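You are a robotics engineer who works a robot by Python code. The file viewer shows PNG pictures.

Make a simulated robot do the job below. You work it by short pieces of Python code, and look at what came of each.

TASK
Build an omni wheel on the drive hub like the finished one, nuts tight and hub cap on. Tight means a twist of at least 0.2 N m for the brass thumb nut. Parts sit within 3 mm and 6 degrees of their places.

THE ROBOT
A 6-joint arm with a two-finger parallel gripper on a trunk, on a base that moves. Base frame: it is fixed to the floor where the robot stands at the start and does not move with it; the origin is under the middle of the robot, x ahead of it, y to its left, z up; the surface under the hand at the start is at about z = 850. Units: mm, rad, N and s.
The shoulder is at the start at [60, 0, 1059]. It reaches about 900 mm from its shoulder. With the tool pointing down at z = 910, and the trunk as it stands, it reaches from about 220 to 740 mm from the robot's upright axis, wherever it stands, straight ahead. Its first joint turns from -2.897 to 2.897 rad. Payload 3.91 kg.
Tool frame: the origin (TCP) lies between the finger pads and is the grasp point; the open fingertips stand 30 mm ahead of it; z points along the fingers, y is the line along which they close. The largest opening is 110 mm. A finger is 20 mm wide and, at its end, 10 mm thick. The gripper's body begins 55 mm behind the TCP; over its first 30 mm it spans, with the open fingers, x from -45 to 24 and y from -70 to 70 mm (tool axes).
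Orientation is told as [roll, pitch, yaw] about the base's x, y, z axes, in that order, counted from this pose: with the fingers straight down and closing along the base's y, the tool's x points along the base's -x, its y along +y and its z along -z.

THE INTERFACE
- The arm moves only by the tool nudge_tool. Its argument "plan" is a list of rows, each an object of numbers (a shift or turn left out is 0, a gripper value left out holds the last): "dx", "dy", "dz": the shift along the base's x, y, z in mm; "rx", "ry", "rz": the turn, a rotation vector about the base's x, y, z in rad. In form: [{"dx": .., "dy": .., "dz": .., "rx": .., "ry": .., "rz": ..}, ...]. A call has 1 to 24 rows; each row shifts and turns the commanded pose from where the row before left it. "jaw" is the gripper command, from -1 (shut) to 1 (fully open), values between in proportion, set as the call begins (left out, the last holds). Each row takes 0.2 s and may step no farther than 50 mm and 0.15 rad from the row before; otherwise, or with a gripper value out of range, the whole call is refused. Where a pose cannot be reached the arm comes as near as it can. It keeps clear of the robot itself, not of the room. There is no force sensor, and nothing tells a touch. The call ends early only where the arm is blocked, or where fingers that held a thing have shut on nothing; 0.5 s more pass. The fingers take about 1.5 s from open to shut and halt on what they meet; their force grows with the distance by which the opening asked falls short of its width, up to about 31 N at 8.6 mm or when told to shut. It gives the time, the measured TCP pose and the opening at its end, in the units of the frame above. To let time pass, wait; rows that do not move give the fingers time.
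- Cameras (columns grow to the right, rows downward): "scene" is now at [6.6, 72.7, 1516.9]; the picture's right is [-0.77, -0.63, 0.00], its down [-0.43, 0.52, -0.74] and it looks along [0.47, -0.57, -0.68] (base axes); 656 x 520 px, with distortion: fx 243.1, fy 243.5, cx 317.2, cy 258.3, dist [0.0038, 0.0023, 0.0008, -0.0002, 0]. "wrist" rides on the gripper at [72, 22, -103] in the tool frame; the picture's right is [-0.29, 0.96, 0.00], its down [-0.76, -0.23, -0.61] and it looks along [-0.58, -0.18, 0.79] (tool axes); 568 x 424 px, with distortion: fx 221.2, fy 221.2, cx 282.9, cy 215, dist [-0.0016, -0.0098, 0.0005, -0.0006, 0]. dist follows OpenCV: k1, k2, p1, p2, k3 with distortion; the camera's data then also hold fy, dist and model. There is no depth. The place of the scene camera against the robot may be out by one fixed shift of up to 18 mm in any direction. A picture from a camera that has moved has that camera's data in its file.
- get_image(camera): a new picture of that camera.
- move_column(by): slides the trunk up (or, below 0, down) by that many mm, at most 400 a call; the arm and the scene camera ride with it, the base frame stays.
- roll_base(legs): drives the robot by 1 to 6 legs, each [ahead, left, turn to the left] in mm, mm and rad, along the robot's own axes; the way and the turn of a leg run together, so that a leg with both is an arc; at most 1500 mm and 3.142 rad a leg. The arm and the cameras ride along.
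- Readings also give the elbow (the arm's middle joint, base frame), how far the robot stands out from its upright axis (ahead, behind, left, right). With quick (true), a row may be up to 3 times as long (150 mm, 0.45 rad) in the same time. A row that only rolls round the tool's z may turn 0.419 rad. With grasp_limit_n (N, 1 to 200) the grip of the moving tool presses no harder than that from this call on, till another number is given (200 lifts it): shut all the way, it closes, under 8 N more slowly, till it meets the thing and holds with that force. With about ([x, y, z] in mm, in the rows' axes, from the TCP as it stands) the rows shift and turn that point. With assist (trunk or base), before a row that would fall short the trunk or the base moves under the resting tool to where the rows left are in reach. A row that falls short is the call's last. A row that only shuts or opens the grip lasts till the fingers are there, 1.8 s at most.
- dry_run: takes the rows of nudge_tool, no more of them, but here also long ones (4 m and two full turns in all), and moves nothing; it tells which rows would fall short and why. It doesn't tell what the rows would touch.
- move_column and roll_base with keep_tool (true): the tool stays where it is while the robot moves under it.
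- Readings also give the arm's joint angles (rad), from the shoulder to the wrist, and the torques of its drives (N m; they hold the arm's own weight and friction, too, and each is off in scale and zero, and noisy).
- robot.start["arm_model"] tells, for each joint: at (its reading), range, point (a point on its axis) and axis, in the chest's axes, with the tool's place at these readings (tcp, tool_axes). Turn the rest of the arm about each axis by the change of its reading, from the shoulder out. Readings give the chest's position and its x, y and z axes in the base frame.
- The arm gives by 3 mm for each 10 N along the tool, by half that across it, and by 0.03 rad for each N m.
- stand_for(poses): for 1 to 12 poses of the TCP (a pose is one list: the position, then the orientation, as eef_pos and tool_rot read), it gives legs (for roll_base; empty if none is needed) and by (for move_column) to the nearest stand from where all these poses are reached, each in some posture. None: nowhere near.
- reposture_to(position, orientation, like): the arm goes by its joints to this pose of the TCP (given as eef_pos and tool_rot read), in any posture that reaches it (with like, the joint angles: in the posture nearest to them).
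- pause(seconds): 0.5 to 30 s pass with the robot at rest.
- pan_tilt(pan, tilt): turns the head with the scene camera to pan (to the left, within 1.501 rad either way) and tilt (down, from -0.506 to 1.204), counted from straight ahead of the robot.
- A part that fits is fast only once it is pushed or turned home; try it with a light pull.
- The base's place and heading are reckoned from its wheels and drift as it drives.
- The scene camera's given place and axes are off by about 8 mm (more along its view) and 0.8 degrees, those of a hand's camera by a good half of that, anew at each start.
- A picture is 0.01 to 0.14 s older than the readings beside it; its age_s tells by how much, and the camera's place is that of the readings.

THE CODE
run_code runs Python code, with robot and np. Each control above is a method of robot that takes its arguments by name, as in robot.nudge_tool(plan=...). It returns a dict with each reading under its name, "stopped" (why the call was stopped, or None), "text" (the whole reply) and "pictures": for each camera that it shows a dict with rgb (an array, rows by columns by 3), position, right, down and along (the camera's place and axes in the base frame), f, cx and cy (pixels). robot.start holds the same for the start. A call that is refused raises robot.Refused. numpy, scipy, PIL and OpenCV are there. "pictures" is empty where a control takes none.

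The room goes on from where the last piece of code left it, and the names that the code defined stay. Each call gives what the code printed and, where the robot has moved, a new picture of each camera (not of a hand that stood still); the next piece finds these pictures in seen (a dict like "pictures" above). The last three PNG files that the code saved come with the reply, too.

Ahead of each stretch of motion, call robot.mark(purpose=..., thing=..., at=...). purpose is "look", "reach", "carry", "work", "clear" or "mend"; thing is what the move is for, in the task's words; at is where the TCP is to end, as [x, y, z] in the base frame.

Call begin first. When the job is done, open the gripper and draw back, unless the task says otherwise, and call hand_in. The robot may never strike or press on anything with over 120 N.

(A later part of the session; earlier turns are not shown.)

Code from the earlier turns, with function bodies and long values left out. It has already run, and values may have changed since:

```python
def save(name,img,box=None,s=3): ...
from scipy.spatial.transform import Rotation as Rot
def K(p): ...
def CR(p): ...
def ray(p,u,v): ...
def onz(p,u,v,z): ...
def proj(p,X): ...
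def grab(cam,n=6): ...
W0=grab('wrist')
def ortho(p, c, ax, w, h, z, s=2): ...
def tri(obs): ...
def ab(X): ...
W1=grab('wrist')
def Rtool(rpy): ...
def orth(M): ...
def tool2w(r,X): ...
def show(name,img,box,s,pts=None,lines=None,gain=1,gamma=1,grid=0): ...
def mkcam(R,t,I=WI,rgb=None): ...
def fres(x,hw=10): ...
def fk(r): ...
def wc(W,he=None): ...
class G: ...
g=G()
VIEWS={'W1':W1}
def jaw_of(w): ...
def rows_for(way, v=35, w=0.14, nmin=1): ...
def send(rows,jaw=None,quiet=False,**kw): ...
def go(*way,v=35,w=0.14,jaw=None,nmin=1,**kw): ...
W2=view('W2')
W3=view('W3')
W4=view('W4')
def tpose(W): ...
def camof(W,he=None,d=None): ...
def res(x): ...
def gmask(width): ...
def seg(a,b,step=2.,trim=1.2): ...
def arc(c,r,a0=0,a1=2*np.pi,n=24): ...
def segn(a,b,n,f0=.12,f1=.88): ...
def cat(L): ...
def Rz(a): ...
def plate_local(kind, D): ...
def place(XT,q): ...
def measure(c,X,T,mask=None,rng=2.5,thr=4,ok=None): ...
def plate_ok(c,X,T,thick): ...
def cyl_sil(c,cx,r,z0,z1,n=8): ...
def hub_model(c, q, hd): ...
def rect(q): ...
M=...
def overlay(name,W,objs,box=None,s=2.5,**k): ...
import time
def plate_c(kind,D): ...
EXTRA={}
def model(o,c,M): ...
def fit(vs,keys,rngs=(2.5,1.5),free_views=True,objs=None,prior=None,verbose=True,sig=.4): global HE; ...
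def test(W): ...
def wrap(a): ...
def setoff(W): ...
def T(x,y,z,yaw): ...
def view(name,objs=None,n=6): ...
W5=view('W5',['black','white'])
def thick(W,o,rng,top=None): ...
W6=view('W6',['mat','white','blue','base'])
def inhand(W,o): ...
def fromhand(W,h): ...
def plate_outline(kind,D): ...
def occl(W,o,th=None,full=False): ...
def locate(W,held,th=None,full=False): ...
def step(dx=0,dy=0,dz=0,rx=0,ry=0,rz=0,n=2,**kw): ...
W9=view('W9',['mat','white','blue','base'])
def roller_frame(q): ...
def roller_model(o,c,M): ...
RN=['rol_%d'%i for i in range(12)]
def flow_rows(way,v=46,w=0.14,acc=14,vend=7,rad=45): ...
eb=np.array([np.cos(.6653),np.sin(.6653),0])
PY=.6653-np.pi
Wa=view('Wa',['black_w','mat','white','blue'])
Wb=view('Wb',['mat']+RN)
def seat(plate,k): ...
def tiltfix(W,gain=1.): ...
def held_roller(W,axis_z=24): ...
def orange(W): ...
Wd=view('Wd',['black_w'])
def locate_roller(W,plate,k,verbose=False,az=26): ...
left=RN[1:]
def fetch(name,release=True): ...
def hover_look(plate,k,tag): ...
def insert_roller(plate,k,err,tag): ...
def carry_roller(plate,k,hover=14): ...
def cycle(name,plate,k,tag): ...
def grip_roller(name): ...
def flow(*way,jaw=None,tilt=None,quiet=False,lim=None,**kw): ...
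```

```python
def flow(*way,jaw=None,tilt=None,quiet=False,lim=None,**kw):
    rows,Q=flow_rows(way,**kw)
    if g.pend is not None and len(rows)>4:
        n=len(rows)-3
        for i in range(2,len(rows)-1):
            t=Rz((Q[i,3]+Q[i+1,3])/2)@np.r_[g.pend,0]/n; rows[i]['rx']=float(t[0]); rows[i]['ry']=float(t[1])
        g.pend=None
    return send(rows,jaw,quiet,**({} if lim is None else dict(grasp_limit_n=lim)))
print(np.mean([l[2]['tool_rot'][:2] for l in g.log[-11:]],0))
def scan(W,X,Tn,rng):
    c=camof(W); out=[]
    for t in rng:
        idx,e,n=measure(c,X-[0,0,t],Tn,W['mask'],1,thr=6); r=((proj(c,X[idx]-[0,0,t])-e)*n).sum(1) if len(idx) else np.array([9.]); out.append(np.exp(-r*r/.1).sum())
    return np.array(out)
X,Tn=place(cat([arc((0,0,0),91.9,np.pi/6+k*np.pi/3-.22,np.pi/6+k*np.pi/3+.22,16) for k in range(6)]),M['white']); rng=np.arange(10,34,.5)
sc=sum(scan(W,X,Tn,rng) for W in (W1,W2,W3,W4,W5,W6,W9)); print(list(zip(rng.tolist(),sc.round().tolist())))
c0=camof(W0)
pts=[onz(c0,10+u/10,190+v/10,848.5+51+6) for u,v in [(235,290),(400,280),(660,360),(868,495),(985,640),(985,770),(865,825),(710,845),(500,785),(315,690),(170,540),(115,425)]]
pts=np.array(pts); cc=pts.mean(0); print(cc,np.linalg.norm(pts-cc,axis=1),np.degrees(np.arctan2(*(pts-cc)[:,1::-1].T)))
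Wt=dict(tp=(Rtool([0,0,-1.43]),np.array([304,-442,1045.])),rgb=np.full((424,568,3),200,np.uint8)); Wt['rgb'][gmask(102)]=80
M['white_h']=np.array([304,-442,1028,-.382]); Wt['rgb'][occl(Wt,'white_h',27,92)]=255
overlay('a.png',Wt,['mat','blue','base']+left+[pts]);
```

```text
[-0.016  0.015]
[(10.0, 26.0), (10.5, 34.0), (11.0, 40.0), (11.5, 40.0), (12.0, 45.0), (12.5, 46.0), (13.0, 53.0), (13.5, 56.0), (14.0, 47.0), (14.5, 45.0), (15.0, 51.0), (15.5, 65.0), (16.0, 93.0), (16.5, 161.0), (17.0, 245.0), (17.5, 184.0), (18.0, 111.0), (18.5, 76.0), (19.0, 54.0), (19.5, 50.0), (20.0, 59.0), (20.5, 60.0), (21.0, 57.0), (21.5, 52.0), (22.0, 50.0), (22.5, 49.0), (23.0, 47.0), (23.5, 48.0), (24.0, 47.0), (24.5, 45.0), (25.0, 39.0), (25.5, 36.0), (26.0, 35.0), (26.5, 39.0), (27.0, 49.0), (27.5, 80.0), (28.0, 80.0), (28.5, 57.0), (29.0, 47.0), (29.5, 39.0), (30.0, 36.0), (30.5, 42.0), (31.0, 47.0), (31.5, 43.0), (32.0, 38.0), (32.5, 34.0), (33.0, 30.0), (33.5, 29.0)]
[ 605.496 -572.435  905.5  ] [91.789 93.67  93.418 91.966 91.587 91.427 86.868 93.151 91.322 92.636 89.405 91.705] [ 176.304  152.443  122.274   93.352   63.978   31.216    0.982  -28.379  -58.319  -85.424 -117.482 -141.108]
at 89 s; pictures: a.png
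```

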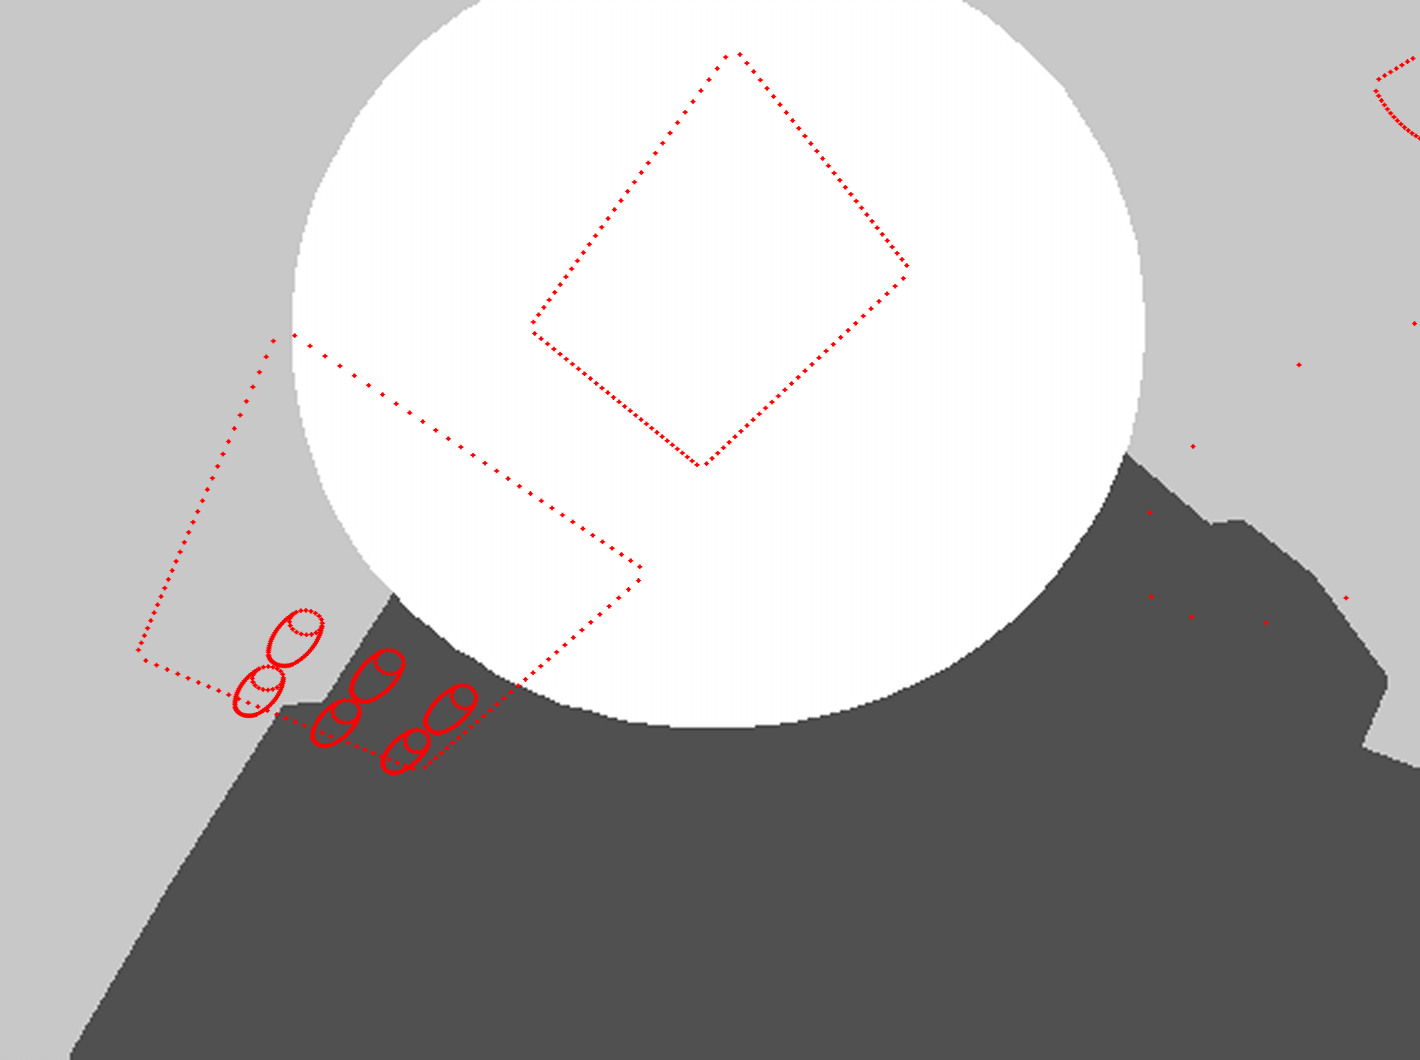

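```python
def nut_model(o,c,M):
    q=M[o]; r,rh=M['nd'][:2]; L=[arc(q[:3],r,n=40),arc(q[:3],rh,n=16)]; XT=cat(L)
    if len(q)>3:
        R=Rot.from_rotvec([q[3],q[4],0]).as_matrix(); XT=((XT[0]-q[:3])@R.T+q[:3],XT[1]@R.T)
    return XT
def cap_model(o,c,M):
    q=M[o]; return arc(q[:3],M['cd'][0],n=40)
EXTRA['nut']=nut_model; EXTRA['cap']=cap_model; M['nd']=np.array([13,4.]); M['cd']=np.array([13.])
c1=camof(W1); f25=lambda u,v:((u+.5)/2.5-.5,(v+.5)/2.5-.5)
M['nut_0']=onz(c1,*f25(332,183),869.3);M['nut_1']=onz(c1,*f25(114,284),869.3);M['nut_2']=onz(c1,*f25(70,314),869.3)
Ib4=VIEWS['Ib4']; Hb4=VIEWS['Hb4']
print(tri([(c1,10+574.5/6-.5,50+160.5/6-.5),(camof(Ib4),58.5/3-.5,30+150.5/3-.5)]))
M['cap_0']=tri([(c1,10+574.5/6-.5,50+160.5/6-.5),(camof(Ib4),58.5/3-.5,30+150.5/3-.5)])[0]
M['blue_f']=np.array([605.5,-572.4,905.5,np.radians(-13)-np.pi/6+np.pi/6]); 
overlay('a.png',Hb4,['nut_0','cap_0'],(0,30,130,130),9); overlay('b.png',Wd,['blue_f'],(420,0,568,220),5); overlay('c.png',W0,['blue_f'],(10,190,130,290),9);
```

```text
(array([  10.127, -519.838,  862.563]), [0.1482672093551721, 0.14826720935516702])
at 89 s; pictures: a.png, b.png, c.png
```

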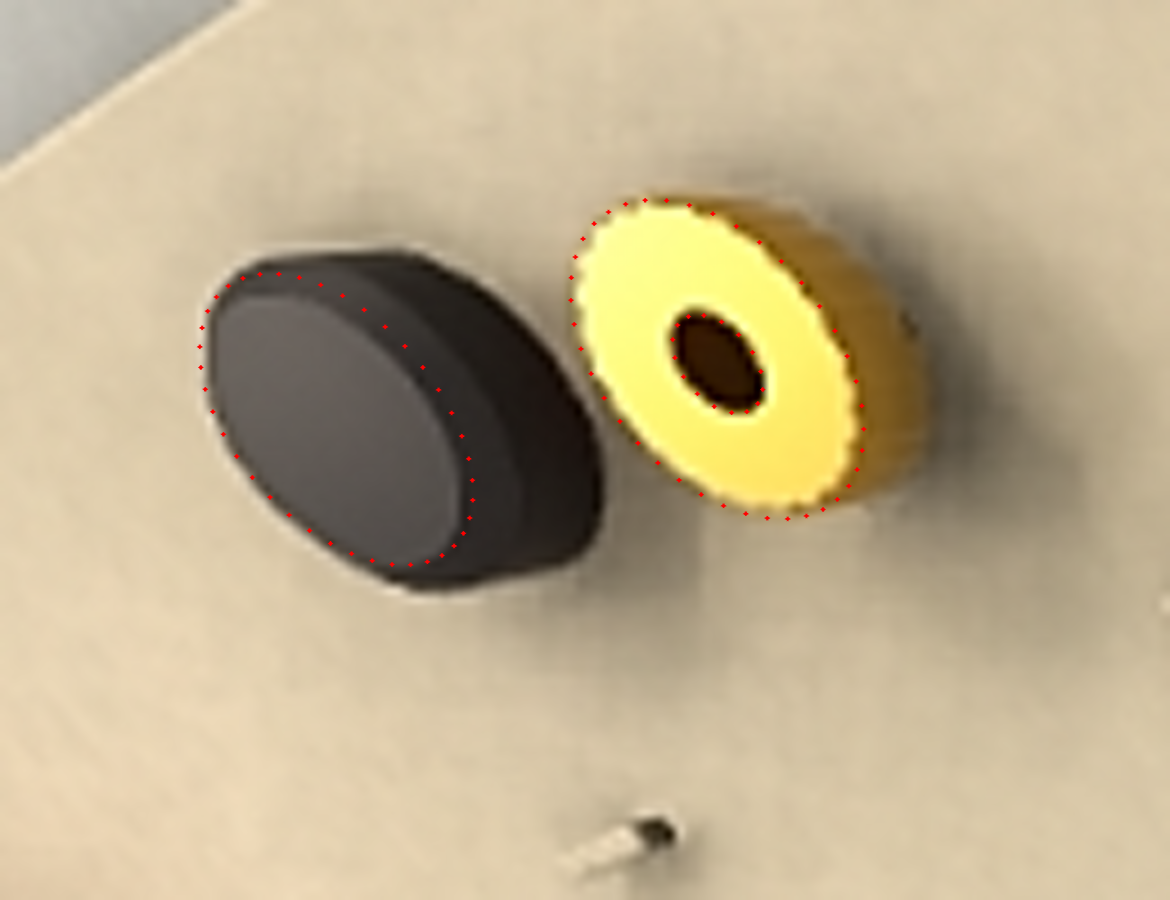

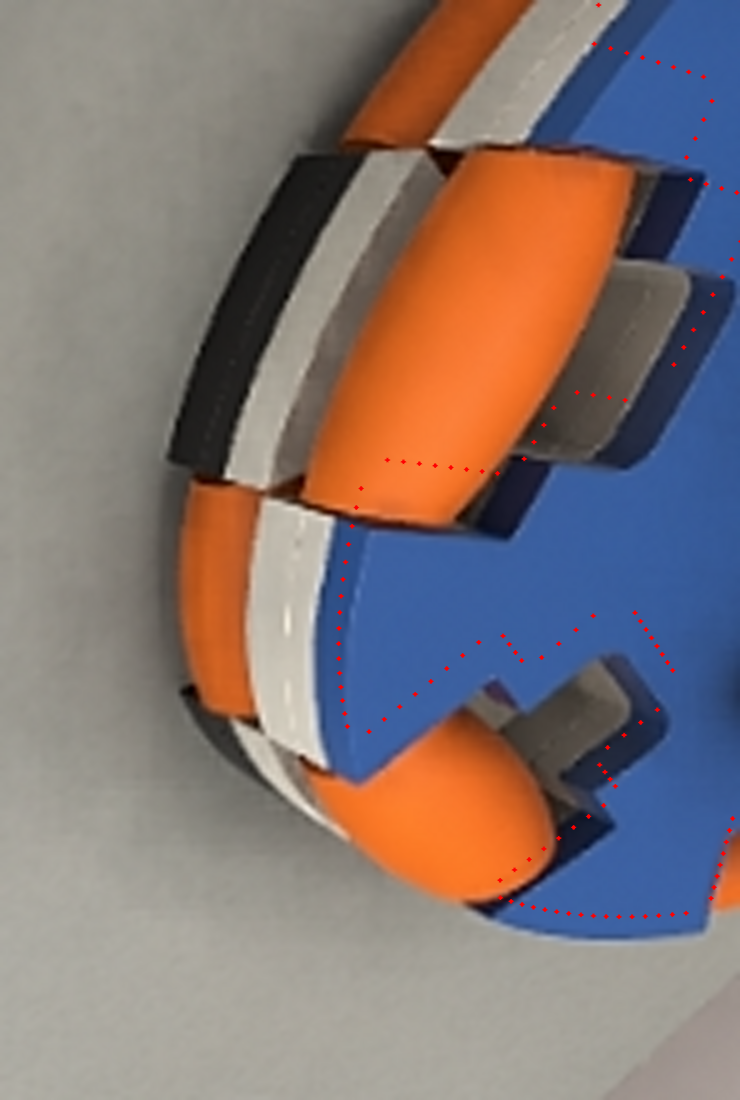

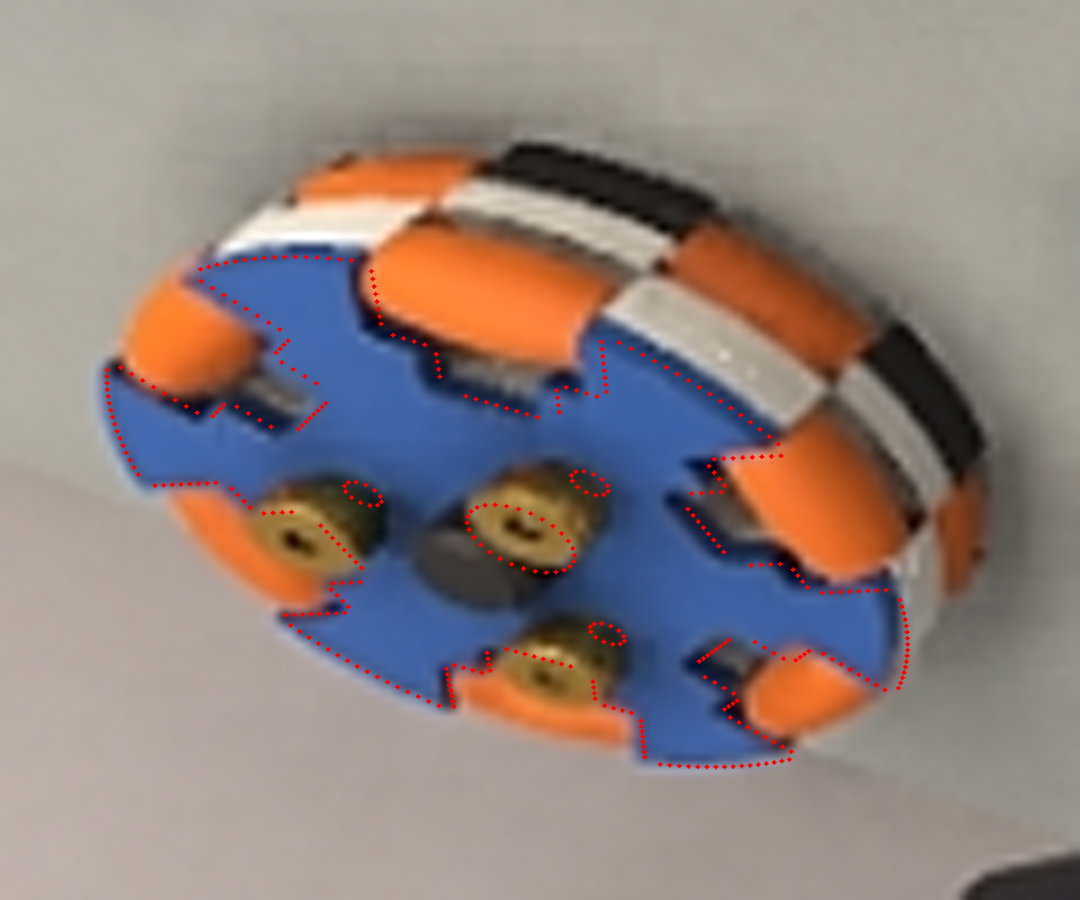

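```python
cd_=camof(Wd); a_,b_=[onz(cd_,420+(u+.5)/5-.5,(v+.5)/5-.5,900) for u,v in [(703,175),(510,540)]]; print(np.linalg.norm(a_-b_))
t=(b_-a_)/np.linalg.norm(b_-a_); nn=np.array([-t[1],t[0],0]); nn*=np.sign(nn@(M['blue_f'][:3]-a_)); cc=(a_+b_)/2+65.5*nn; print(cc,np.degrees(np.arctan2(nn[1],nn[0])))
M['blue_f']=np.r_[cc,np.radians(-13)]; M['cd'][0]=12.1
for v in ('Wd','We','W0','W1','W4'): VIEWS[v]['mask_blue_f']=VIEWS[v]['mask']|orange(VIEWS[v])
fit(['Wd','We','W0','W1','W4'],['blue_f'],rngs=(4,3,2,1.2),free_views=False,objs=['blue_f'])
M['grid']=np.array([100.1,-518.5,864.1,.6653,62,85.1])
def gridpose(i,G): 
    return np.r_[G[:3]+G[4]*(i//4)*np.array([np.sin(G[3]),-np.cos(G[3]),0])-G[5]*(i%4)*np.array([np.cos(G[3]),np.sin(G[3]),0]),G[3]]
EXTRA['gr']=lambda o,c,M: roller_model('x',c,{'x':gridpose(int(o[3:]),M['grid']),'rd':M['rd']})
GR=['gr_%d'%i for i in range(12)]
W0['objs']=['black','white','blue','base','blue_f'];W1['objs']=['hub','base','mat','blue','white','blue_f','nut_0','nut_1','nut_2','cap_0']+GR
W2['objs']=['hub','base','mat','blue','white','black','nut_0']+GR[:2]+GR[8:]; W4['objs']=['blue','white','black','blue_f']
Wa['objs']=['black_w','mat','white','blue','nut_0','cap_0']+GR[:2]+GR[4:7]+GR[8:]; Wb['objs']=GR[0:9:4]; Wd['objs']=['black_w','blue_f']; Hb1=VIEWS['Hb1']; Hb1['objs']=['black_w','white','blue','gr_8','gr_9']; Hb4['objs']=['black_w','nut_0','cap_0','gr_6','gr_10','gr_11']
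VIEWS['Hb2']['objs']=['black_w','white']
t0=time.time(); old={k:M[k].copy() for k in M}
fit(['W0','W1','W2','W3','W4','Wa','Wb','Wd','Hb1','Hb2','Hb4'],['he','fw','dim_black','dim_white','dim_blue','black','white','blue','hub','hd','base','mat','black_w','blue_f','grid','nut_0','nd','cap_0','cd','nut_1','nut_2'],rngs=(1.5,),prior=lambda m:np.array([m['nut_1'][2]-m['nut_0'][2],m['nut_2'][2]-m['nut_0'][2]])/.05); print(time.time()-t0)
overlay('b.png',Wd,['blue_f'],(420,0,568,220),5);
```

```text
47.68342481373027
[ 608.06  -584.445  900.   ] -40.98929446471095
   Wd blue_f 80 med|r| 0.13;   We blue_f 58 med|r| 0.15;   W0 blue_f 111 med|r| 0.13;   W1 blue_f 11 med|r| 0.65;   W4 blue_f 36 med|r| 0.13;
blue_f [607.7301, -585.0707, 900.0287, -0.2089] +- [0.08, 0.158, 0.127, 0.002]
   W0 black 310 med|r| 0.14;   W0 white 335 med|r| 0.08;   W0 blue 69 med|r| 0.12;   W0 base 56 med|r| 0.12;   W0 blue_f 115 med|r| 0.15;   W1 hub 165 med|r| 0.12;   W1 base 108 med|r| 0.11;   W1 mat 115 med|r| 0.07;   W1 blue 233 med|r| 0.08;   W1 white 138 med|r| 0.07;   W1 blue_f 12 med|r| 0.64;   W1 nut_0 56 med|r| 0.09;   W1 nut_1 56 med|r| 0.10;   W1 nut_2 56 med|r| 0.09;   W1 cap_0 40 med|r| 0.18;   W1 gr_0 80 med|r| 0.11;   W1 gr_1 80 med|r| 0.12;   W1 gr_2 80 med|r| 0.13;   W1 gr_3 80 med|r| 0.12;   W1 gr_4 80 med|r| 0.13;   W1 gr_5 80 med|r| 0.12;   W1 gr_6 80 med|r| 0.13;   W1 gr_7 79 med|r| 0.12;   W1 gr_8 80 med|r| 0.10;   W1 gr_9 80 med|r| 0.14;   W1 gr_10 80 med|r| 0.11;   W1 gr_11 80 med|r| 0.12;   W2 hub 165 med|r| 0.10;   W2 base 97 med|r| 0.14;   W2 mat 71 med|r| 0.08;   W2 blue 127 med|r| 0.07;   W2 white 174 med|r| 0.08;   W2 black 108 med|r| 0.11;   W2 nut_0 56 med|r| 0.09;   W2 gr_0 79 med|r| 0.13;   W2 gr_1 80 med|r| 0.14;   W2 gr_8 79 med|r| 0.11;   W2 gr_9 80 med|r| 0.17;   W2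 gr_10 80 med|r| 0.14;   W2 gr_11 66 med|r| 0.12;   W3 hub 149 med|r| 0.18;   W3 base 95 med|r| 0.11;   W3 blue 150 med|r| 0.11;   W3 white 327 med|r| 0.08;   W3 black 320 med|r| 0.13;   W4 blue 57 med|r| 0.06;   W4 white 261 med|r| 0.07;   W4 black 340 med|r| 0.11;   W4 blue_f 36 med|r| 0.06;   Wa black_w 343 med|r| 0.12;   Wa mat 66 med|r| 0.08;   Wa white 113 med|r| 0.08;   Wa blue 151 med|r| 0.09;   Wa nut_0 56 med|r| 0.09;   Wa cap_0 35 med|r| 0.07;   Wa gr_0 80 med|r| 0.11;   Wa gr_1 80 med|r| 0.12;   Wa gr_4 80 med|r| 0.10;   Wa gr_5 80 med|r| 0.12;   Wa gr_6 80 med|r| 0.12;   Wa gr_8 79 med|r| 0.15;   Wa gr_9 80 med|r| 0.12;   Wa gr_10 80 med|r| 0.12;   Wa gr_11 80 med|r| 0.12;   Wb gr_0 80 med|r| 0.10;   Wb gr_4 80 med|r| 0.07;   Wb gr_8 79 med|r| 0.06;   Wd black_w 292 med|r| 0.13;   Wd blue_f 80 med|r| 0.10;   Hb1 black_w 266 med|r| 0.14;   Hb1 white 131 med|r| 0.09;   Hb1 blue 160 med|r| 0.10;   Hb1 gr_8 80 med|r| 0.13;   Hb1 gr_9 80 med|r| 0.11;   Hb2 black_w 223 med|r| 0.16;   Hb2 white 130 med|r| 0.10;   Hb4 black_w 180 med|r| 0.16;   Hb4 nut_0 56 med|r| 0.16;   Hb4 cap_0 40 med|r| 0.09;   Hb4 gr_6 80 med|r| 0.13;   Hb4 gr_10 80 med|r| 0.15;   Hb4 gr_11 80 med|r| 0.11;
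he [-3.4761, -2.7875, 6.7185, 0.0003, 0.0058, 0.0038] +- [0.138, 0.149, 0.222, 0.001, 0.001, 0.001]
fw [9.7634] +- [0.094]
dim_black [91.9537, 50.9511, 13.136, 65.4618, 24.1303, 36.0695, 4.5472, 12.554, 80.088, 3.472, 31.0796] +- [0.081, 0.05, 0.027, 0.061, 0.035, 0.052, 0.03, 0.039, 0.074, 0.026, 0.046]
dim_white [91.9753, 50.9701, 13.0945, 65.472, 24.0636, 36.0584, 4.4629, 12.4103, 80.0204, 3.4595, 31.0628] +- [0.08, 0.053, 0.033, 0.063, 0.039, 0.067, 0.044, 0.051, 0.074, 0.033, 0.054]
dim_blue [91.9086, 50.9771, 13.0233, 65.4669, 24.0326, 36.0178, 4.3191, 12.3781, 80.0, 3.5, 30.5] +- [0.094, 0.073, 0.061, 0.079, 0.053, 0.111, 0.078, 0.075, 0.5, 0.5, 0.5]
black [607.5518, -115.0912, 877.3434, -0.0343] +- [0.468, 0.435, 0.394, 0.001]
white [434.938, -243.7606, 888.4527, -0.0348] +- [0.325, 0.297, 0.382, 0.001]
blue [641.6377, -329.5906, 868.3876, -0.034] +- [0.377, 0.438, 0.4, 0.001]
hub [303.8693, -441.5197, 931.6829, -0.383] +- [0.273, 0.289, 0.384, 0.002]
hd [48.0483, 3.6121, 11.827] +- [0.062, 0.04, 0.059]
base [303.4834, -441.5761, 853.9947, -0.908, 59.4848, 74.0495] +- [0.282, 0.303, 0.423, 0.002, 0.096, 0.086]
mat [17.7901, -623.3395, 850.574, -0.908, 122.0805, 175.4847] +- [0.533, 0.579, 0.576, 0.001, 0.188, 0.249]
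black_w [303.0968, -441.6945, 948.3807, -0.3851] +- [0.27, 0.285, 0.362, 0.001]
blue_f [606.9816, -585.5938, 899.7874, -0.2096] +- [0.426, 0.555, 0.448, 0.002]
grid [99.2815, -517.7109, 864.92, 0.6634, 62.0396, 85.1397] +- [0.329, 0.393, 0.38, 0.001, 0.042, 0.072]
nut_0 [51.7899, -498.2502, 868.1402] +- [0.45, 0.459, 0.538]
nd [12.3605, 4.1252] +- [0.047, 0.056]
cap_0 [11.2234, -518.6967, 865.8926] +- [0.632, 0.534, 0.691]
cd [12.0453] +- [0.063]
nut_1 [-91.0177, -609.431, 868.1403] +- [0.605, 0.643, 0.54]
nut_2 [-126.1838, -642.1607, 868.1404] +- [0.655, 0.696, 0.54]
W0 [-1.7528, 2.1803, 0.1558, -0.0008, 0.001, 0.0022] +- [0.5901, 0.4408, 0.322, 0.0008, 0.0009, 0.0007]
W1 [-0.804, 0.0205, -0.1877, -0.0004, 0.0007, 0.0] +- [0.3019, 0.3167, 0.2552, 0.0008, 0.0007, 0.0006]
W2 [-0.4838, 0.2799, -0.1348, 0.0, 0.0008, -0.0] +- [0.2733, 0.2806, 0.2457, 0.0008, 0.0007, 0.0006]
W3 [-0.5941, 0.9716, 0.3381, 0.0002, -0.0004, 0.0008] +- [0.3309, 0.3433, 0.2516, 0.0008, 0.0008, 0.0006]
W4 [-0.212, -0.2581, 0.136, 0.0001, 0.0002, 0.001] +- [0.4446, 0.4523, 0.2737, 0.0007, 0.0008, 0.0007]
Wa [-0.2383, -0.5006, 0.5135, -0.0004, -0.0007, 0.0001] +- [0.2777, 0.2674, 0.2408, 0.0007, 0.0007, 0.0006]
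Wb [0.2201, -0.4068, -0.4358, -0.0003, -0.0003, -0.0008] +- [0.3495, 0.407, 0.3153, 0.0014, 0.0015, 0.0009]
Wd [1.3409, 0.1817, -0.081, -0.0007, 0.0004, -0.0] +- [0.2972, 0.2797, 0.257, 0.0009, 0.0008, 0.0008]
Hb1 [-0.0894, 0.1711, -0.8956, 0.0002, -0.0003, -0.0021] +- [0.2615, 0.2623, 0.2436, 0.0007, 0.0007, 0.0006]
Hb2 [1.0907, -0.7921, 0.4054, -0.0001, 0.0012, -0.0011] +- [0.3067, 0.2932, 0.2476, 0.0008, 0.0011, 0.0007]
Hb4 [-0.1775, 0.2684, 0.0746, 0.0002, 0.0003, -0.0006] +- [0.3109, 0.2915, 0.2572, 0.0008, 0.0007, 0.0006]
15.712620496749878
at 89 s; pictures: b.png
```

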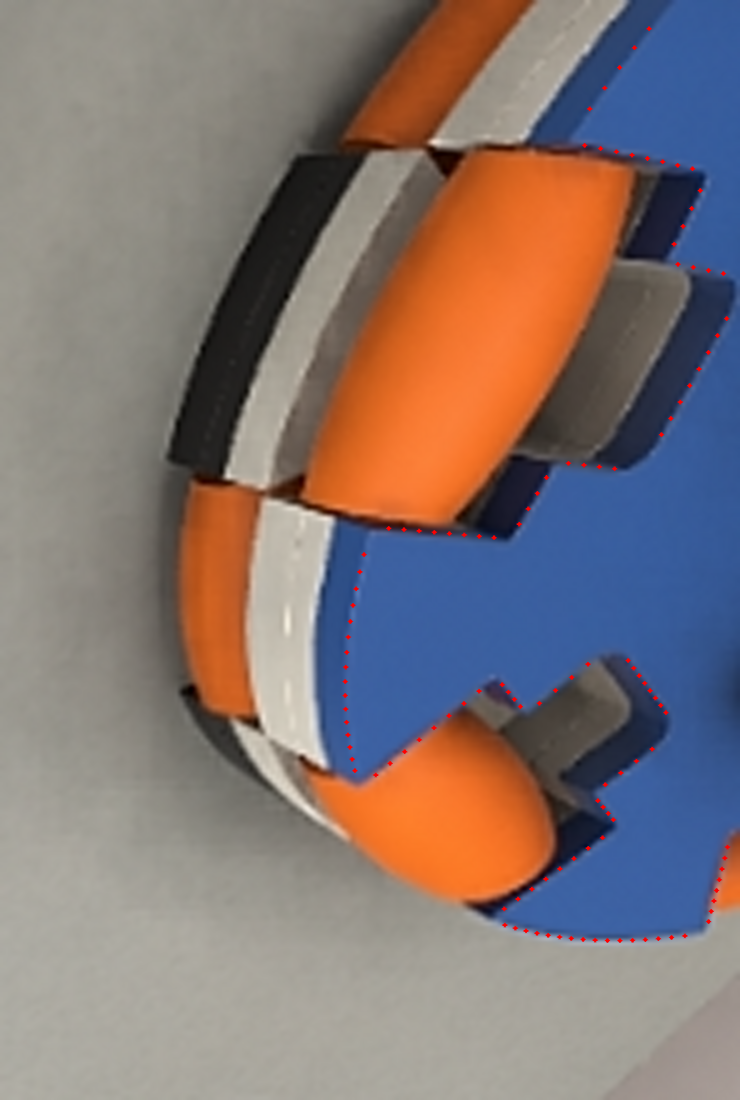

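```python
for i,k in enumerate(RN): M[k]=gridpose(i,M['grid'])
g.off[:2]+=[-.9,.4]; g.hoff[:2]+=[-.9,.4]; g.poff[:3]+=[-.9,.8,.8]; g.pd[:3]=[.3,-.4,-.4]; g.hd[:3]=[.5,0,0]
p=g.p+g.off[:3]
robot.mark(purpose='clear',thing='roller',at=[float(p[0]),float(p[1]),1020.])
send([{}],jaw=jaw_of(34))
q=M['white']; yw=q[3]-np.pi/3
robot.mark(purpose='reach',thing='white plate',at=[float(q[0]),float(q[1]),905.5])
g.pend=np.array([.016,-.015])
flow(T(p[0],p[1],995,-.907),T(p[0],p[1],1055,-.92),T(303,-415,1055,-.97))
Wf=view('Wf',['black_w','white','blue','mat'])
flow(T(q[0]-25,q[1]-30,1055,yw),T(q[0],q[1],1000,yw),T(q[0],q[1],932,yw),jaw=1)
Wg=view('Wg',['white']); fit(['Wg'],[],rngs=(4,2.5,1.2)); setoff(Wg)
Wf['mask_black_w']=Wf['mask']|orange(Wf); fit(['Wf'],['black_w'],rngs=(4,2.5,1.2)); setoff(Wf)
for k in range(6):
    P,ps,th=seat('black_w',k); M['rol_s%d'%k]=np.r_[P-[0,0,3.3],ps,0]
overlay('a.png',Wf,['rol_s%d'%k for k in range(6)],(130,10,430,280),4.5,gamma=.7); overlay('b.png',Wg,['white']);
```

```text
t 89.8 cmd [ 242.8 -488.1  969.4] -0.908 meas [240.2, -489.7, 971.0] [-0.016, 0.014, -0.907] d [-2.6 -1.6  1.6] w 34.1 tq [1.52, -12.72, -0.32, -5.62, -0.02, 0.12, 0.25] q7 -0.141
t 91.6 cmd [ 306.  -413.5 1052.3] -0.972 meas [303.4, -414.7, 1053.0] [-0.001, 0.002, -0.971] d [-2.6 -1.2  0.7] w 34.1 tq [1.81, -10.45, -0.13, -6.59, 0.09, 0.06, 0.2] q7 0.141
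t 94.2 cmd [ 437.9 -242.3  929.3] -1.084 meas [436.7, -243.4, 932.5] [-0.003, 0.0, -1.083] d [-1.2 -1.1  3.2] w 109.9 tq [1.84, -14.57, -0.17, -4.43, 0.0, 0.03, 0.2] q7 0.806
   Wg white 309 med|r| 0.10;
Wg [-0.3019, 0.7717, -0.8742, -0.0017, -0.0001, 0.0] +- [0.0611, 0.0548, 0.046, 0.0009, 0.0009, 0.0005]
est [ 436.74 -243.13  931.3 ] [-0.0039, -0.0013, -1.0832] off [-1.206 -0.839  1.975  0.   ]
   Wf black_w 208 med|r| 0.13;   Wf white 144 med|r| 0.08;   Wf blue 194 med|r| 0.09;   Wf mat 83 med|r| 0.10;
black_w [303.0673, -441.7705, 948.2917, -0.3844] +- [0.093, 0.098, 0.135, 0.001]
Wf [-0.029, 0.6322, -0.2989, -0.0002, 0.0002, 0.0003] +- [0.0974, 0.1421, 0.0811, 0.0006, 0.0003, 0.0002]
est [ 303.07 -413.9  1052.81] [-0.0002, 0.0024, -0.9703] off [-2.936 -0.365  0.483  0.001]
at 94 s; pictures: scene, wrist, a.png, b.png
```

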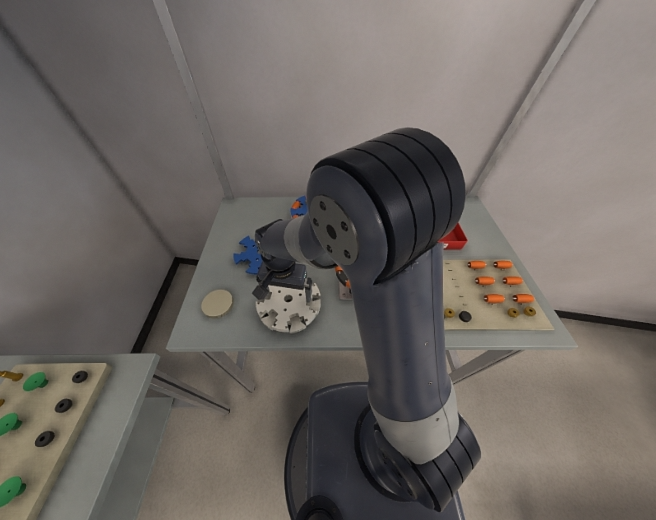

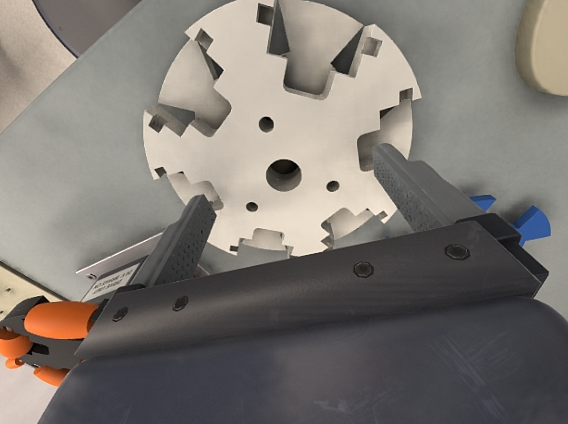

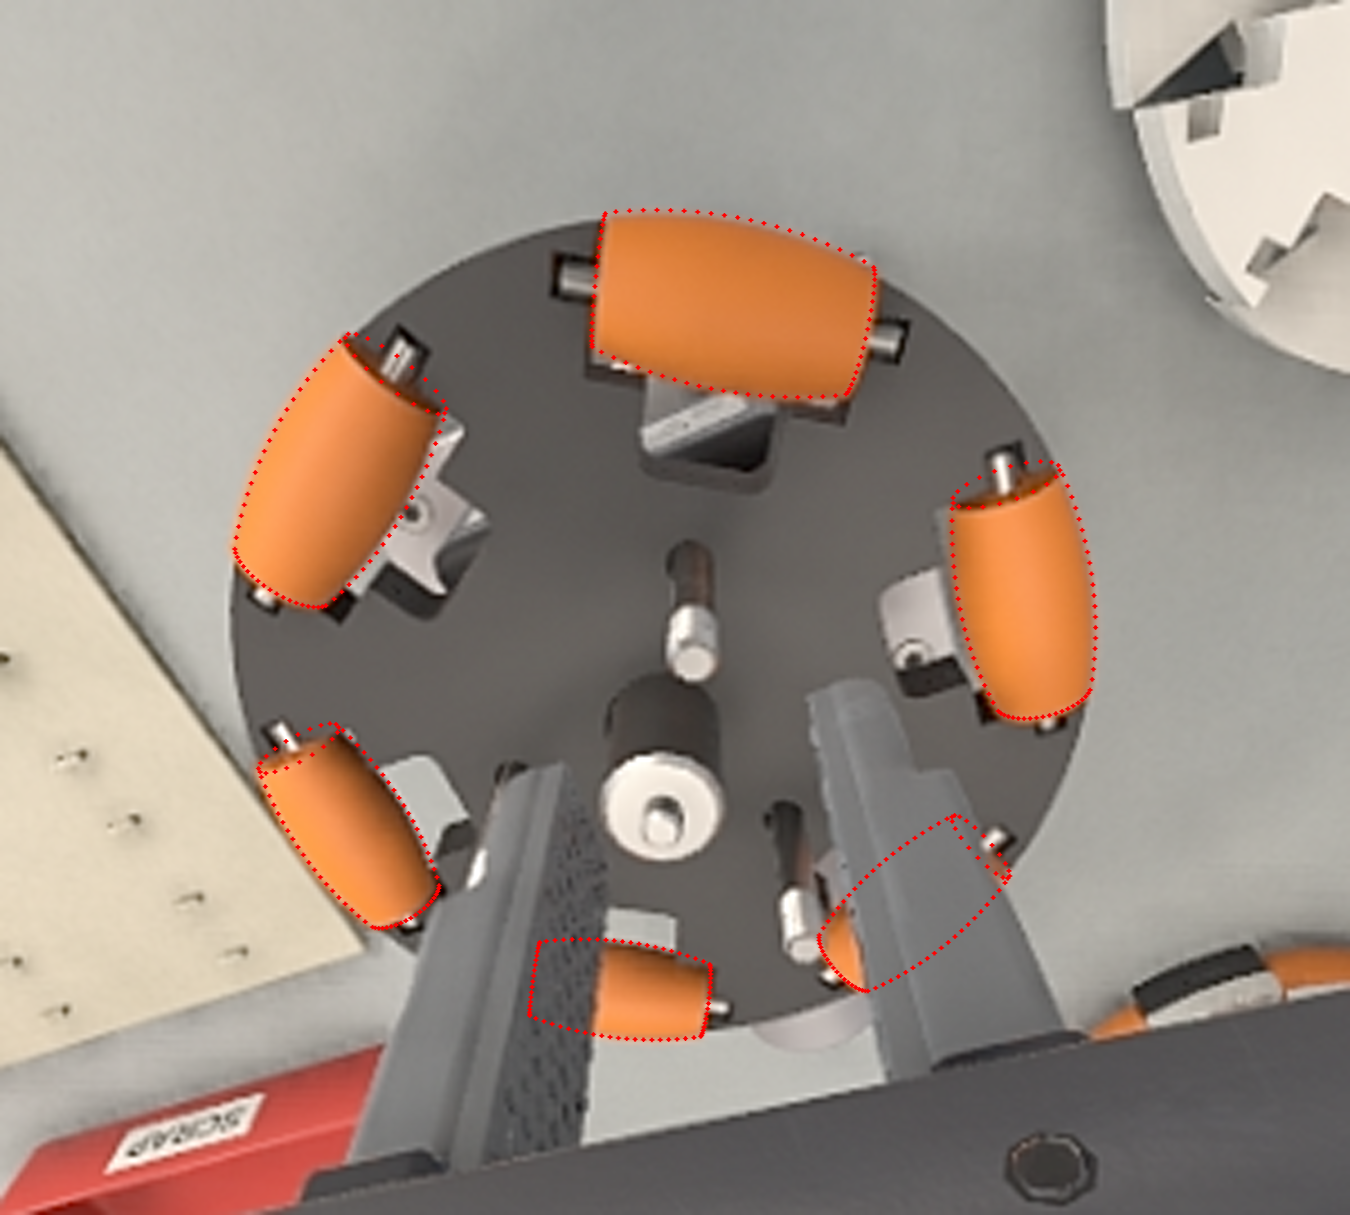

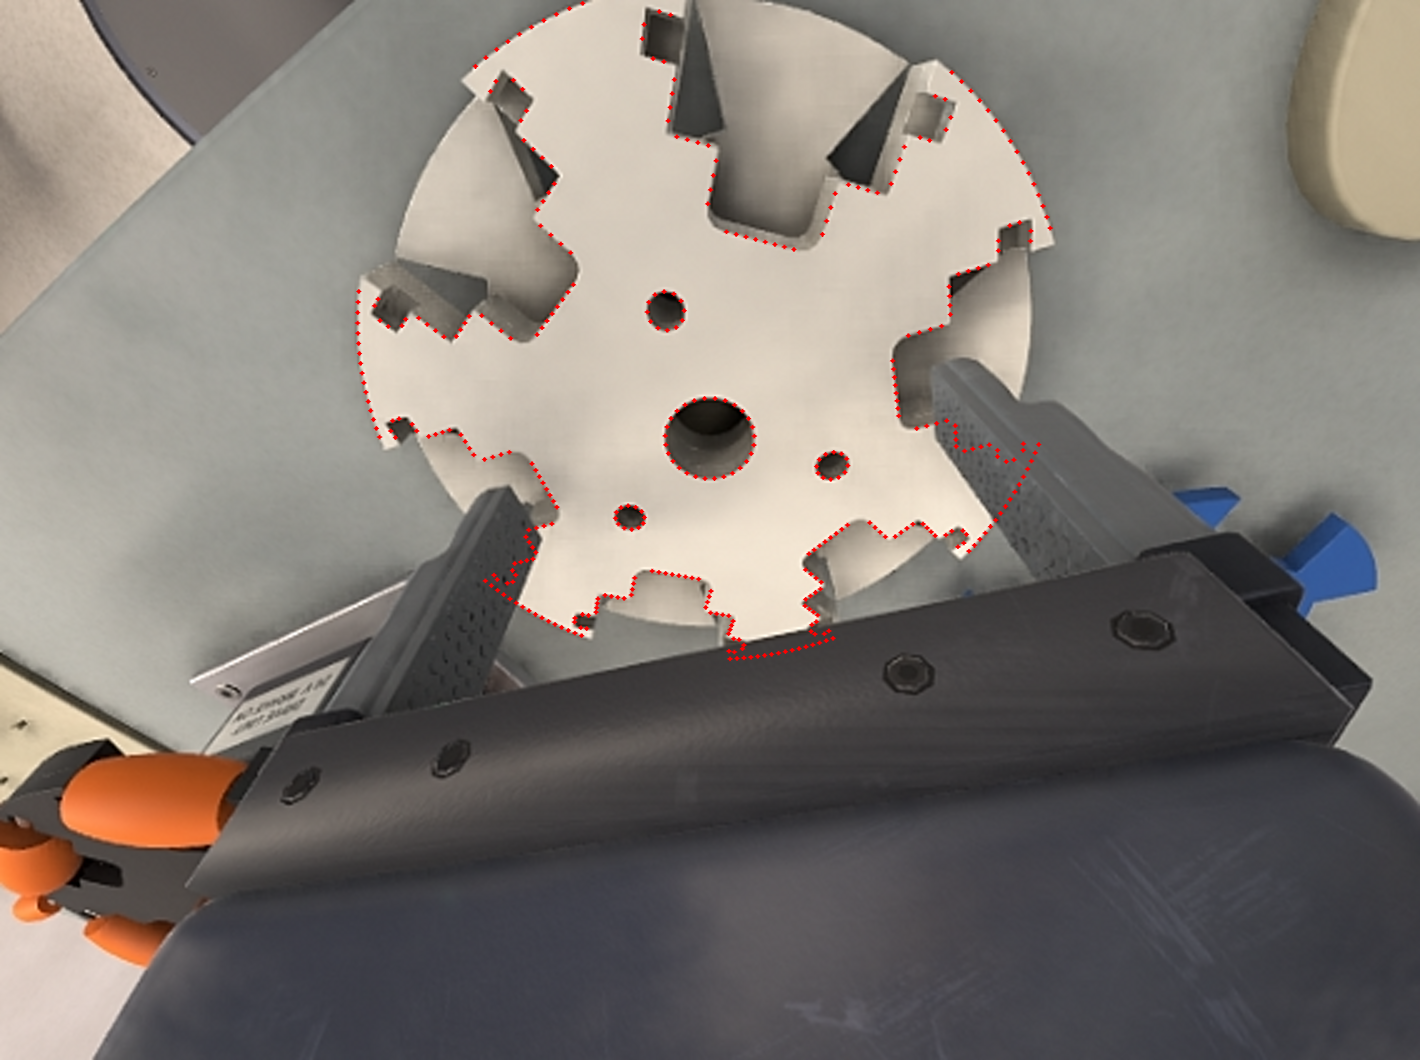

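```python
setoff(Wg); q=M['white']
flow(T(q[0],q[1],923,yw),T(q[0],q[1],905.5,yw),v=10)
send([{}],jaw=-1); assert g.r['grip_width']>97
hb=M['hub']; yp=yw+hb[3]-q[3]
robot.mark(purpose='carry',thing='white plate',at=[float(hb[0]),float(hb[1]),993.])
a=T(q[0],q[1],1066,yw-.03); g.off=np.array([-1.6,-1,2.5,0])
flow(a,T(hb[0],hb[1],1066,yp),T(hb[0],hb[1],1048,yp))
Wh=view('Wh',['mat','blue','blue_f','nut_0','nut_1','nut_2','cap_0','rol_2','rol_3'])
h=(np.array([-.5,-.3,17]),Rtool([0,0,yw]).T@Rz(q[3])); M['white_h']=fromhand(Wh,h)
locate(Wh,'white_h',28,92); print(M['white_h'][:4]-M['hub'])
overlay('a.png',Wh,Wh['objs']);
```

```text
est [ 436.74 -243.13  931.3 ] [-0.0039, -0.0013, -1.0832] off [-1.206 -0.839  1.975  0.   ]
t 95.1 cmd [ 436.1 -242.9  903.5] -1.082 meas [435.1, -245.6, 906.7] [-0.003, -0.002, -1.083] d [-1.  -2.7  3.2] w 109.9 tq [2.02, -14.42, 0.02, -3.9, -0.02, -0.04, 0.23] q7 0.805
t 96.0 cmd [ 436.1 -242.9  903.5] -1.082 meas [434.4, -243.5, 906.0] [-0.005, 0.0, -1.082] d [-1.7 -0.6  2.5] w 103.4 tq [1.59, -13.22, -0.4, -3.43, 0.11, 0.39, 0.17] q7 0.801
t 98.9 cmd [ 305.5 -440.5 1045.5] -1.43 meas [303.5, -440.5, 1046.7] [0.003, 0.0, -1.431] d [-2.   0.   1.2] w 103.4 tq [1.68, -14.36, -0.07, -7.58, 0.02, -0.06, 0.17] q7 0.552
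   Wh mat 41 med|r| 0.13;   Wh blue 17 med|r| 0.10;   Wh blue_f 115 med|r| 0.17;   Wh nut_0 56 med|r| 0.12;   Wh nut_1 56 med|r| 0.12;   Wh nut_2 56 med|r| 0.11;   Wh cap_0 40 med|r| 0.06;   Wh rol_2 78 med|r| 0.13;   Wh rol_3 80 med|r| 0.17;   Wh white_h 230 med|r| 0.13;
white_h [302.8972, -440.8444, 1029.9055, -0.3817, 0.002, -0.0072] +- [0.233, 0.146, 0.102, 0.001, 0.001, 0.001]
Wh [0.3036, -0.2968, 0.0316, -0.0013, -0.0001, 0.0007] +- [0.2373, 0.1563, 0.0905, 0.0008, 0.0004, 0.0003]
est [ 303.36 -441.15 1046.69] [0.0037, -0.0011, -1.4287] off [-2.11  -0.633  1.187  0.002]
in hand [ 0.39  -0.475 16.779]
[-0.972  0.675 98.223  0.001]
at 99 s; pictures: scene, wrist, a.png
```

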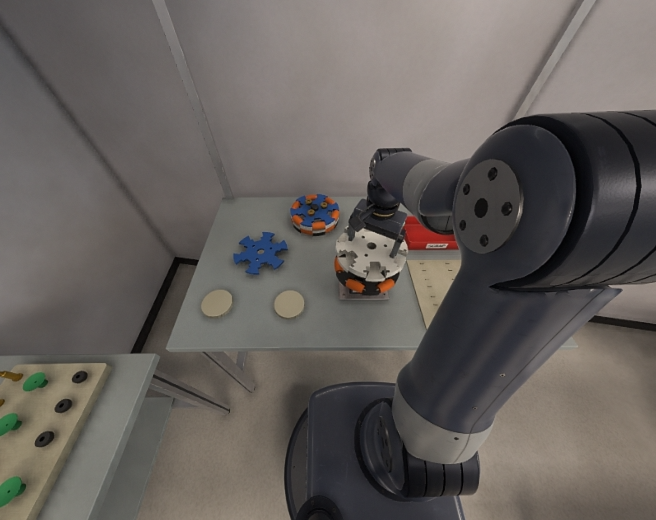

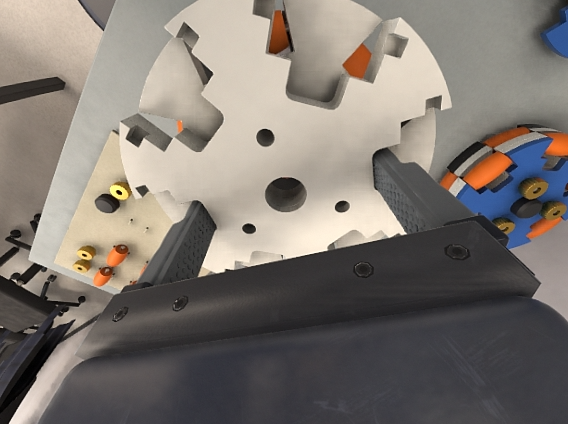

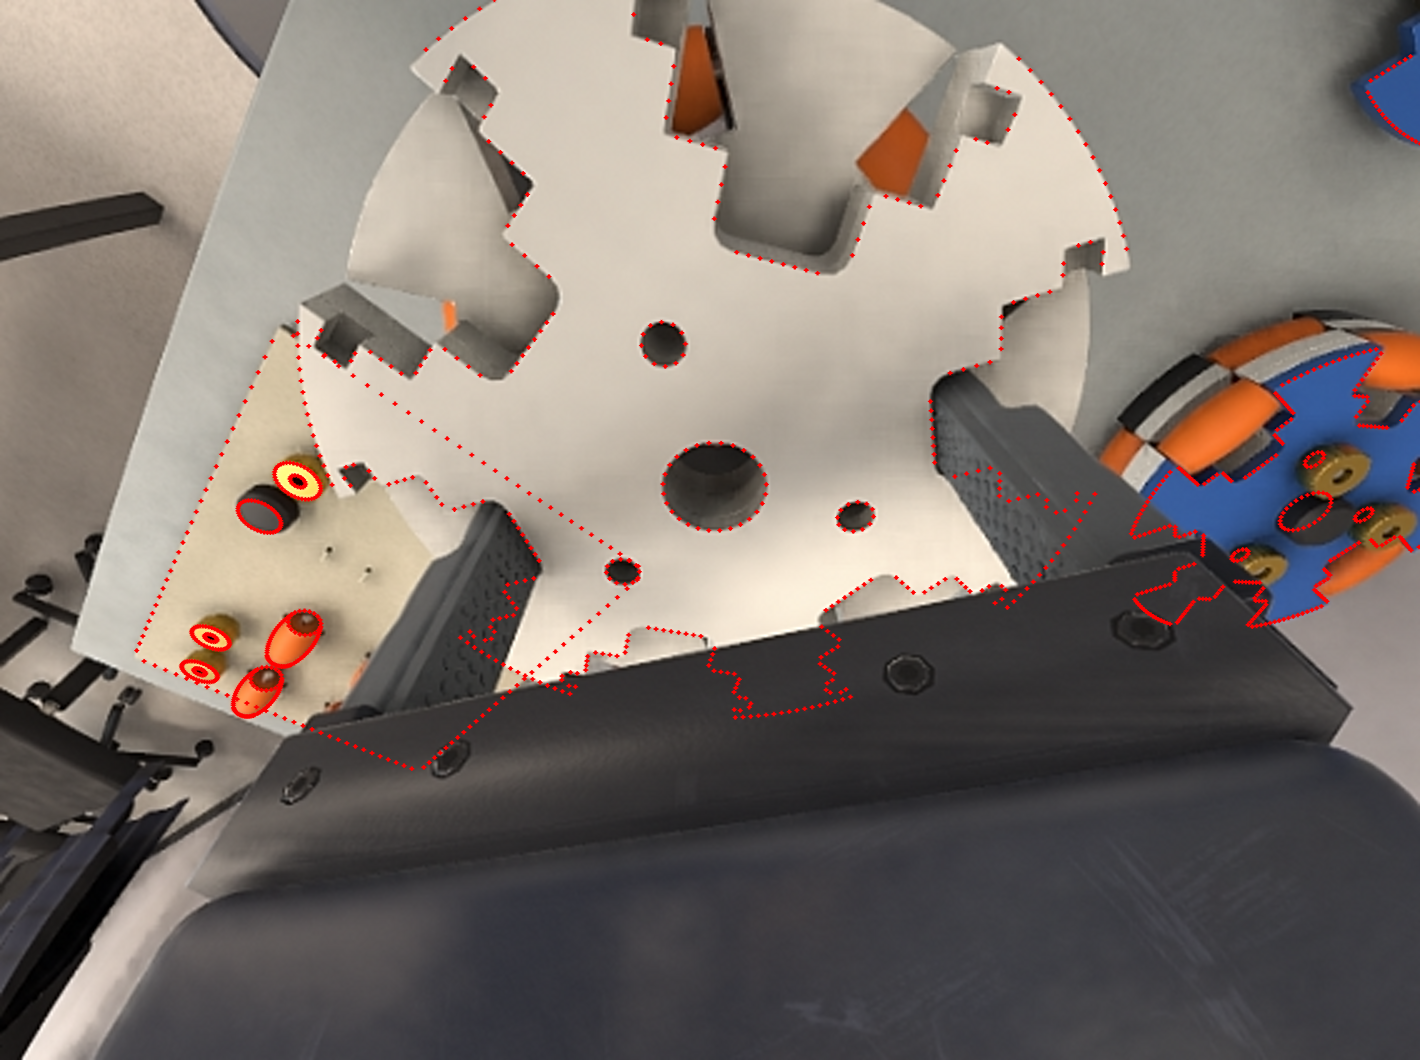

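```python
h=inhand(Wh,'white_h')
send([dict(dx=.8,dy=-.7,dz=-1.5,rz=-.001),dict(dz=-2),dict(dz=-2.5),dict(dz=-3),dict(dz=-3)])
LM=['mat','blue','blue_f','nut_0','nut_1','nut_2','cap_0','rol_2','rol_3']
Wi=view('Wi',list(LM)); M['white_h']=fromhand(Wi,h); locate(Wi,'white_h',28,92); print(M['white_h'][:4]-M['hub'])
```

```text
t 100.3 cmd [ 306.3 -441.2 1033.5] -1.431 meas [304.4, -443.2, 1033.6] [-0.001, 0.004, -1.432] d [-1.9 -2.   0.1] w 103.4 tq [2.03, -14.24, -0.1, -8.11, -0.15, -0.34, 0.27] q7 0.553
   Wi mat 43 med|r| 0.16;   Wi blue 7 med|r| 0.06;   Wi blue_f 115 med|r| 0.16;   Wi nut_0 56 med|r| 0.13;   Wi nut_1 56 med|r| 0.15;   Wi nut_2 56 med|r| 0.14;   Wi cap_0 40 med|r| 0.12;   Wi rol_2 80 med|r| 0.13;   Wi rol_3 78 med|r| 0.14;   Wi white_h 230 med|r| 0.13;
white_h [304.4598, -442.6644, 1017.1666, -0.3837, 0.0062, -0.0046] +- [0.225, 0.136, 0.103, 0.001, 0.001, 0.001]
Wi [0.6481, -0.1047, 0.2034, -0.0019, -0.0009, 0.0009] +- [0.2285, 0.1451, 0.091, 0.0008, 0.0004, 0.0003]
est [ 304.98 -443.05 1033.95] [0.0015, 0.0033, -1.4309] off [-1.293 -1.832  0.452  0.   ]
in hand [ 0.4   -0.483 16.787]
[ 0.59  -1.145 85.484 -0.001]
at 100 s; pictures: scene, wrist
```

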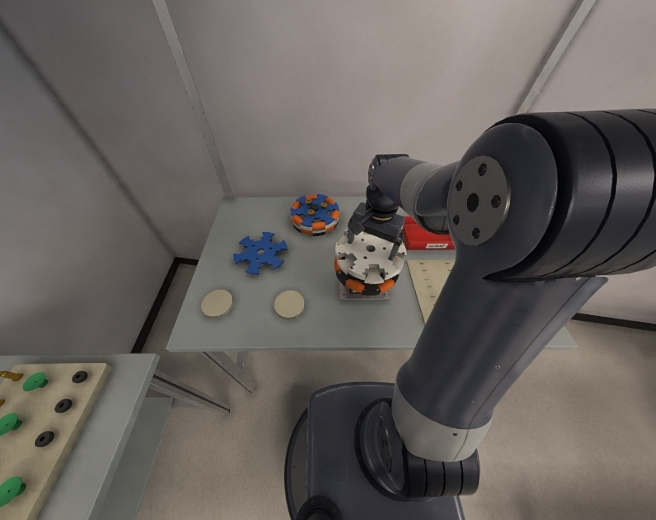

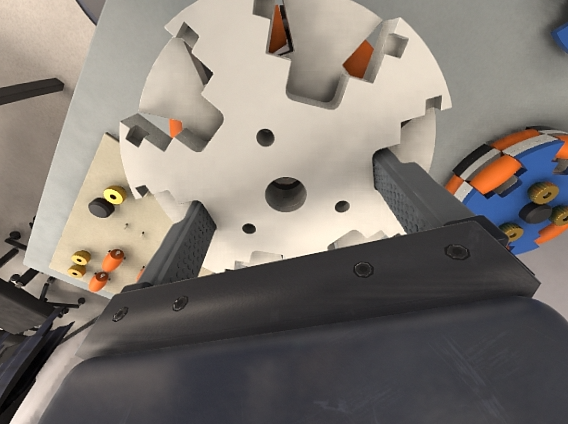

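```python
send([dict(dx=-.5,dy=.8,dz=-3),dict(dz=-3),dict(dz=-4),dict(dz=-4)])
lag=g.r['eef_pos'][2]-g.p[2]
if lag<4:
    send([dict(dz=-6),dict(dz=-8),dict(dz=-7),dict(dz=-5),dict(dz=-3)])
Wj=view('Wj',list(LM)); M['white_h']=fromhand(Wj,h); locate(Wj,'white_h',28,92); print(M['white_h'][:4]-M['hub'])
overlay('a.png',Wj,Wj['objs']);S=grab('scene'); show('b.png',S['rgb'],(310,200,430,310),8);
```

```text
t 101.3 cmd [ 305.8 -440.4 1019.5] -1.431 meas [303.7, -442.4, 1021.7] [0.001, 0.002, -1.43] d [-2.1 -2.   2.2] w 103.4 tq [2.11, -14.27, -0.14, -7.06, -0.24, 0.04, 0.26] q7 0.552
t 102.5 cmd [ 305.8 -440.4  990.5] -1.431 meas [303.3, -441.8, 994.6] [-0.003, -0.001, -1.427] d [-2.5 -1.4  4.1] w 103.4 tq [1.48, -12.9, -0.11, -6.34, 0.06, 0.04, 0.32] q7 0.559
   Wj mat 46 med|r| 0.18;   Wj blue_f 53 med|r| 0.17;   Wj nut_0 56 med|r| 0.14;   Wj nut_1 55 med|r| 0.15;   Wj nut_2 56 med|r| 0.17;   Wj cap_0 40 med|r| 0.08;   Wj rol_2 79 med|r| 0.18;   Wj rol_3 77 med|r| 0.18;   Wj white_h 216 med|r| 0.15;
white_h [303.905, -441.8154, 976.5911, -0.3831, 0.0027, -0.0025] +- [0.241, 0.134, 0.125, 0.001, 0.002, 0.001]
Wj [0.6781, 0.1122, -0.9702, 0.0002, -0.0012, -0.0017] +- [0.2448, 0.1438, 0.113, 0.0009, 0.0004, 0.0003]
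est [ 304.46 -442.15  993.4 ] [-0.001, 0.0001, -1.4301] off [-1.306 -1.725  2.902  0.001]
in hand [ 0.403 -0.489 16.811]
[ 0.036 -0.296 44.908 -0.   ]
at 103 s; pictures: scene, wrist, a.png, b.png
```

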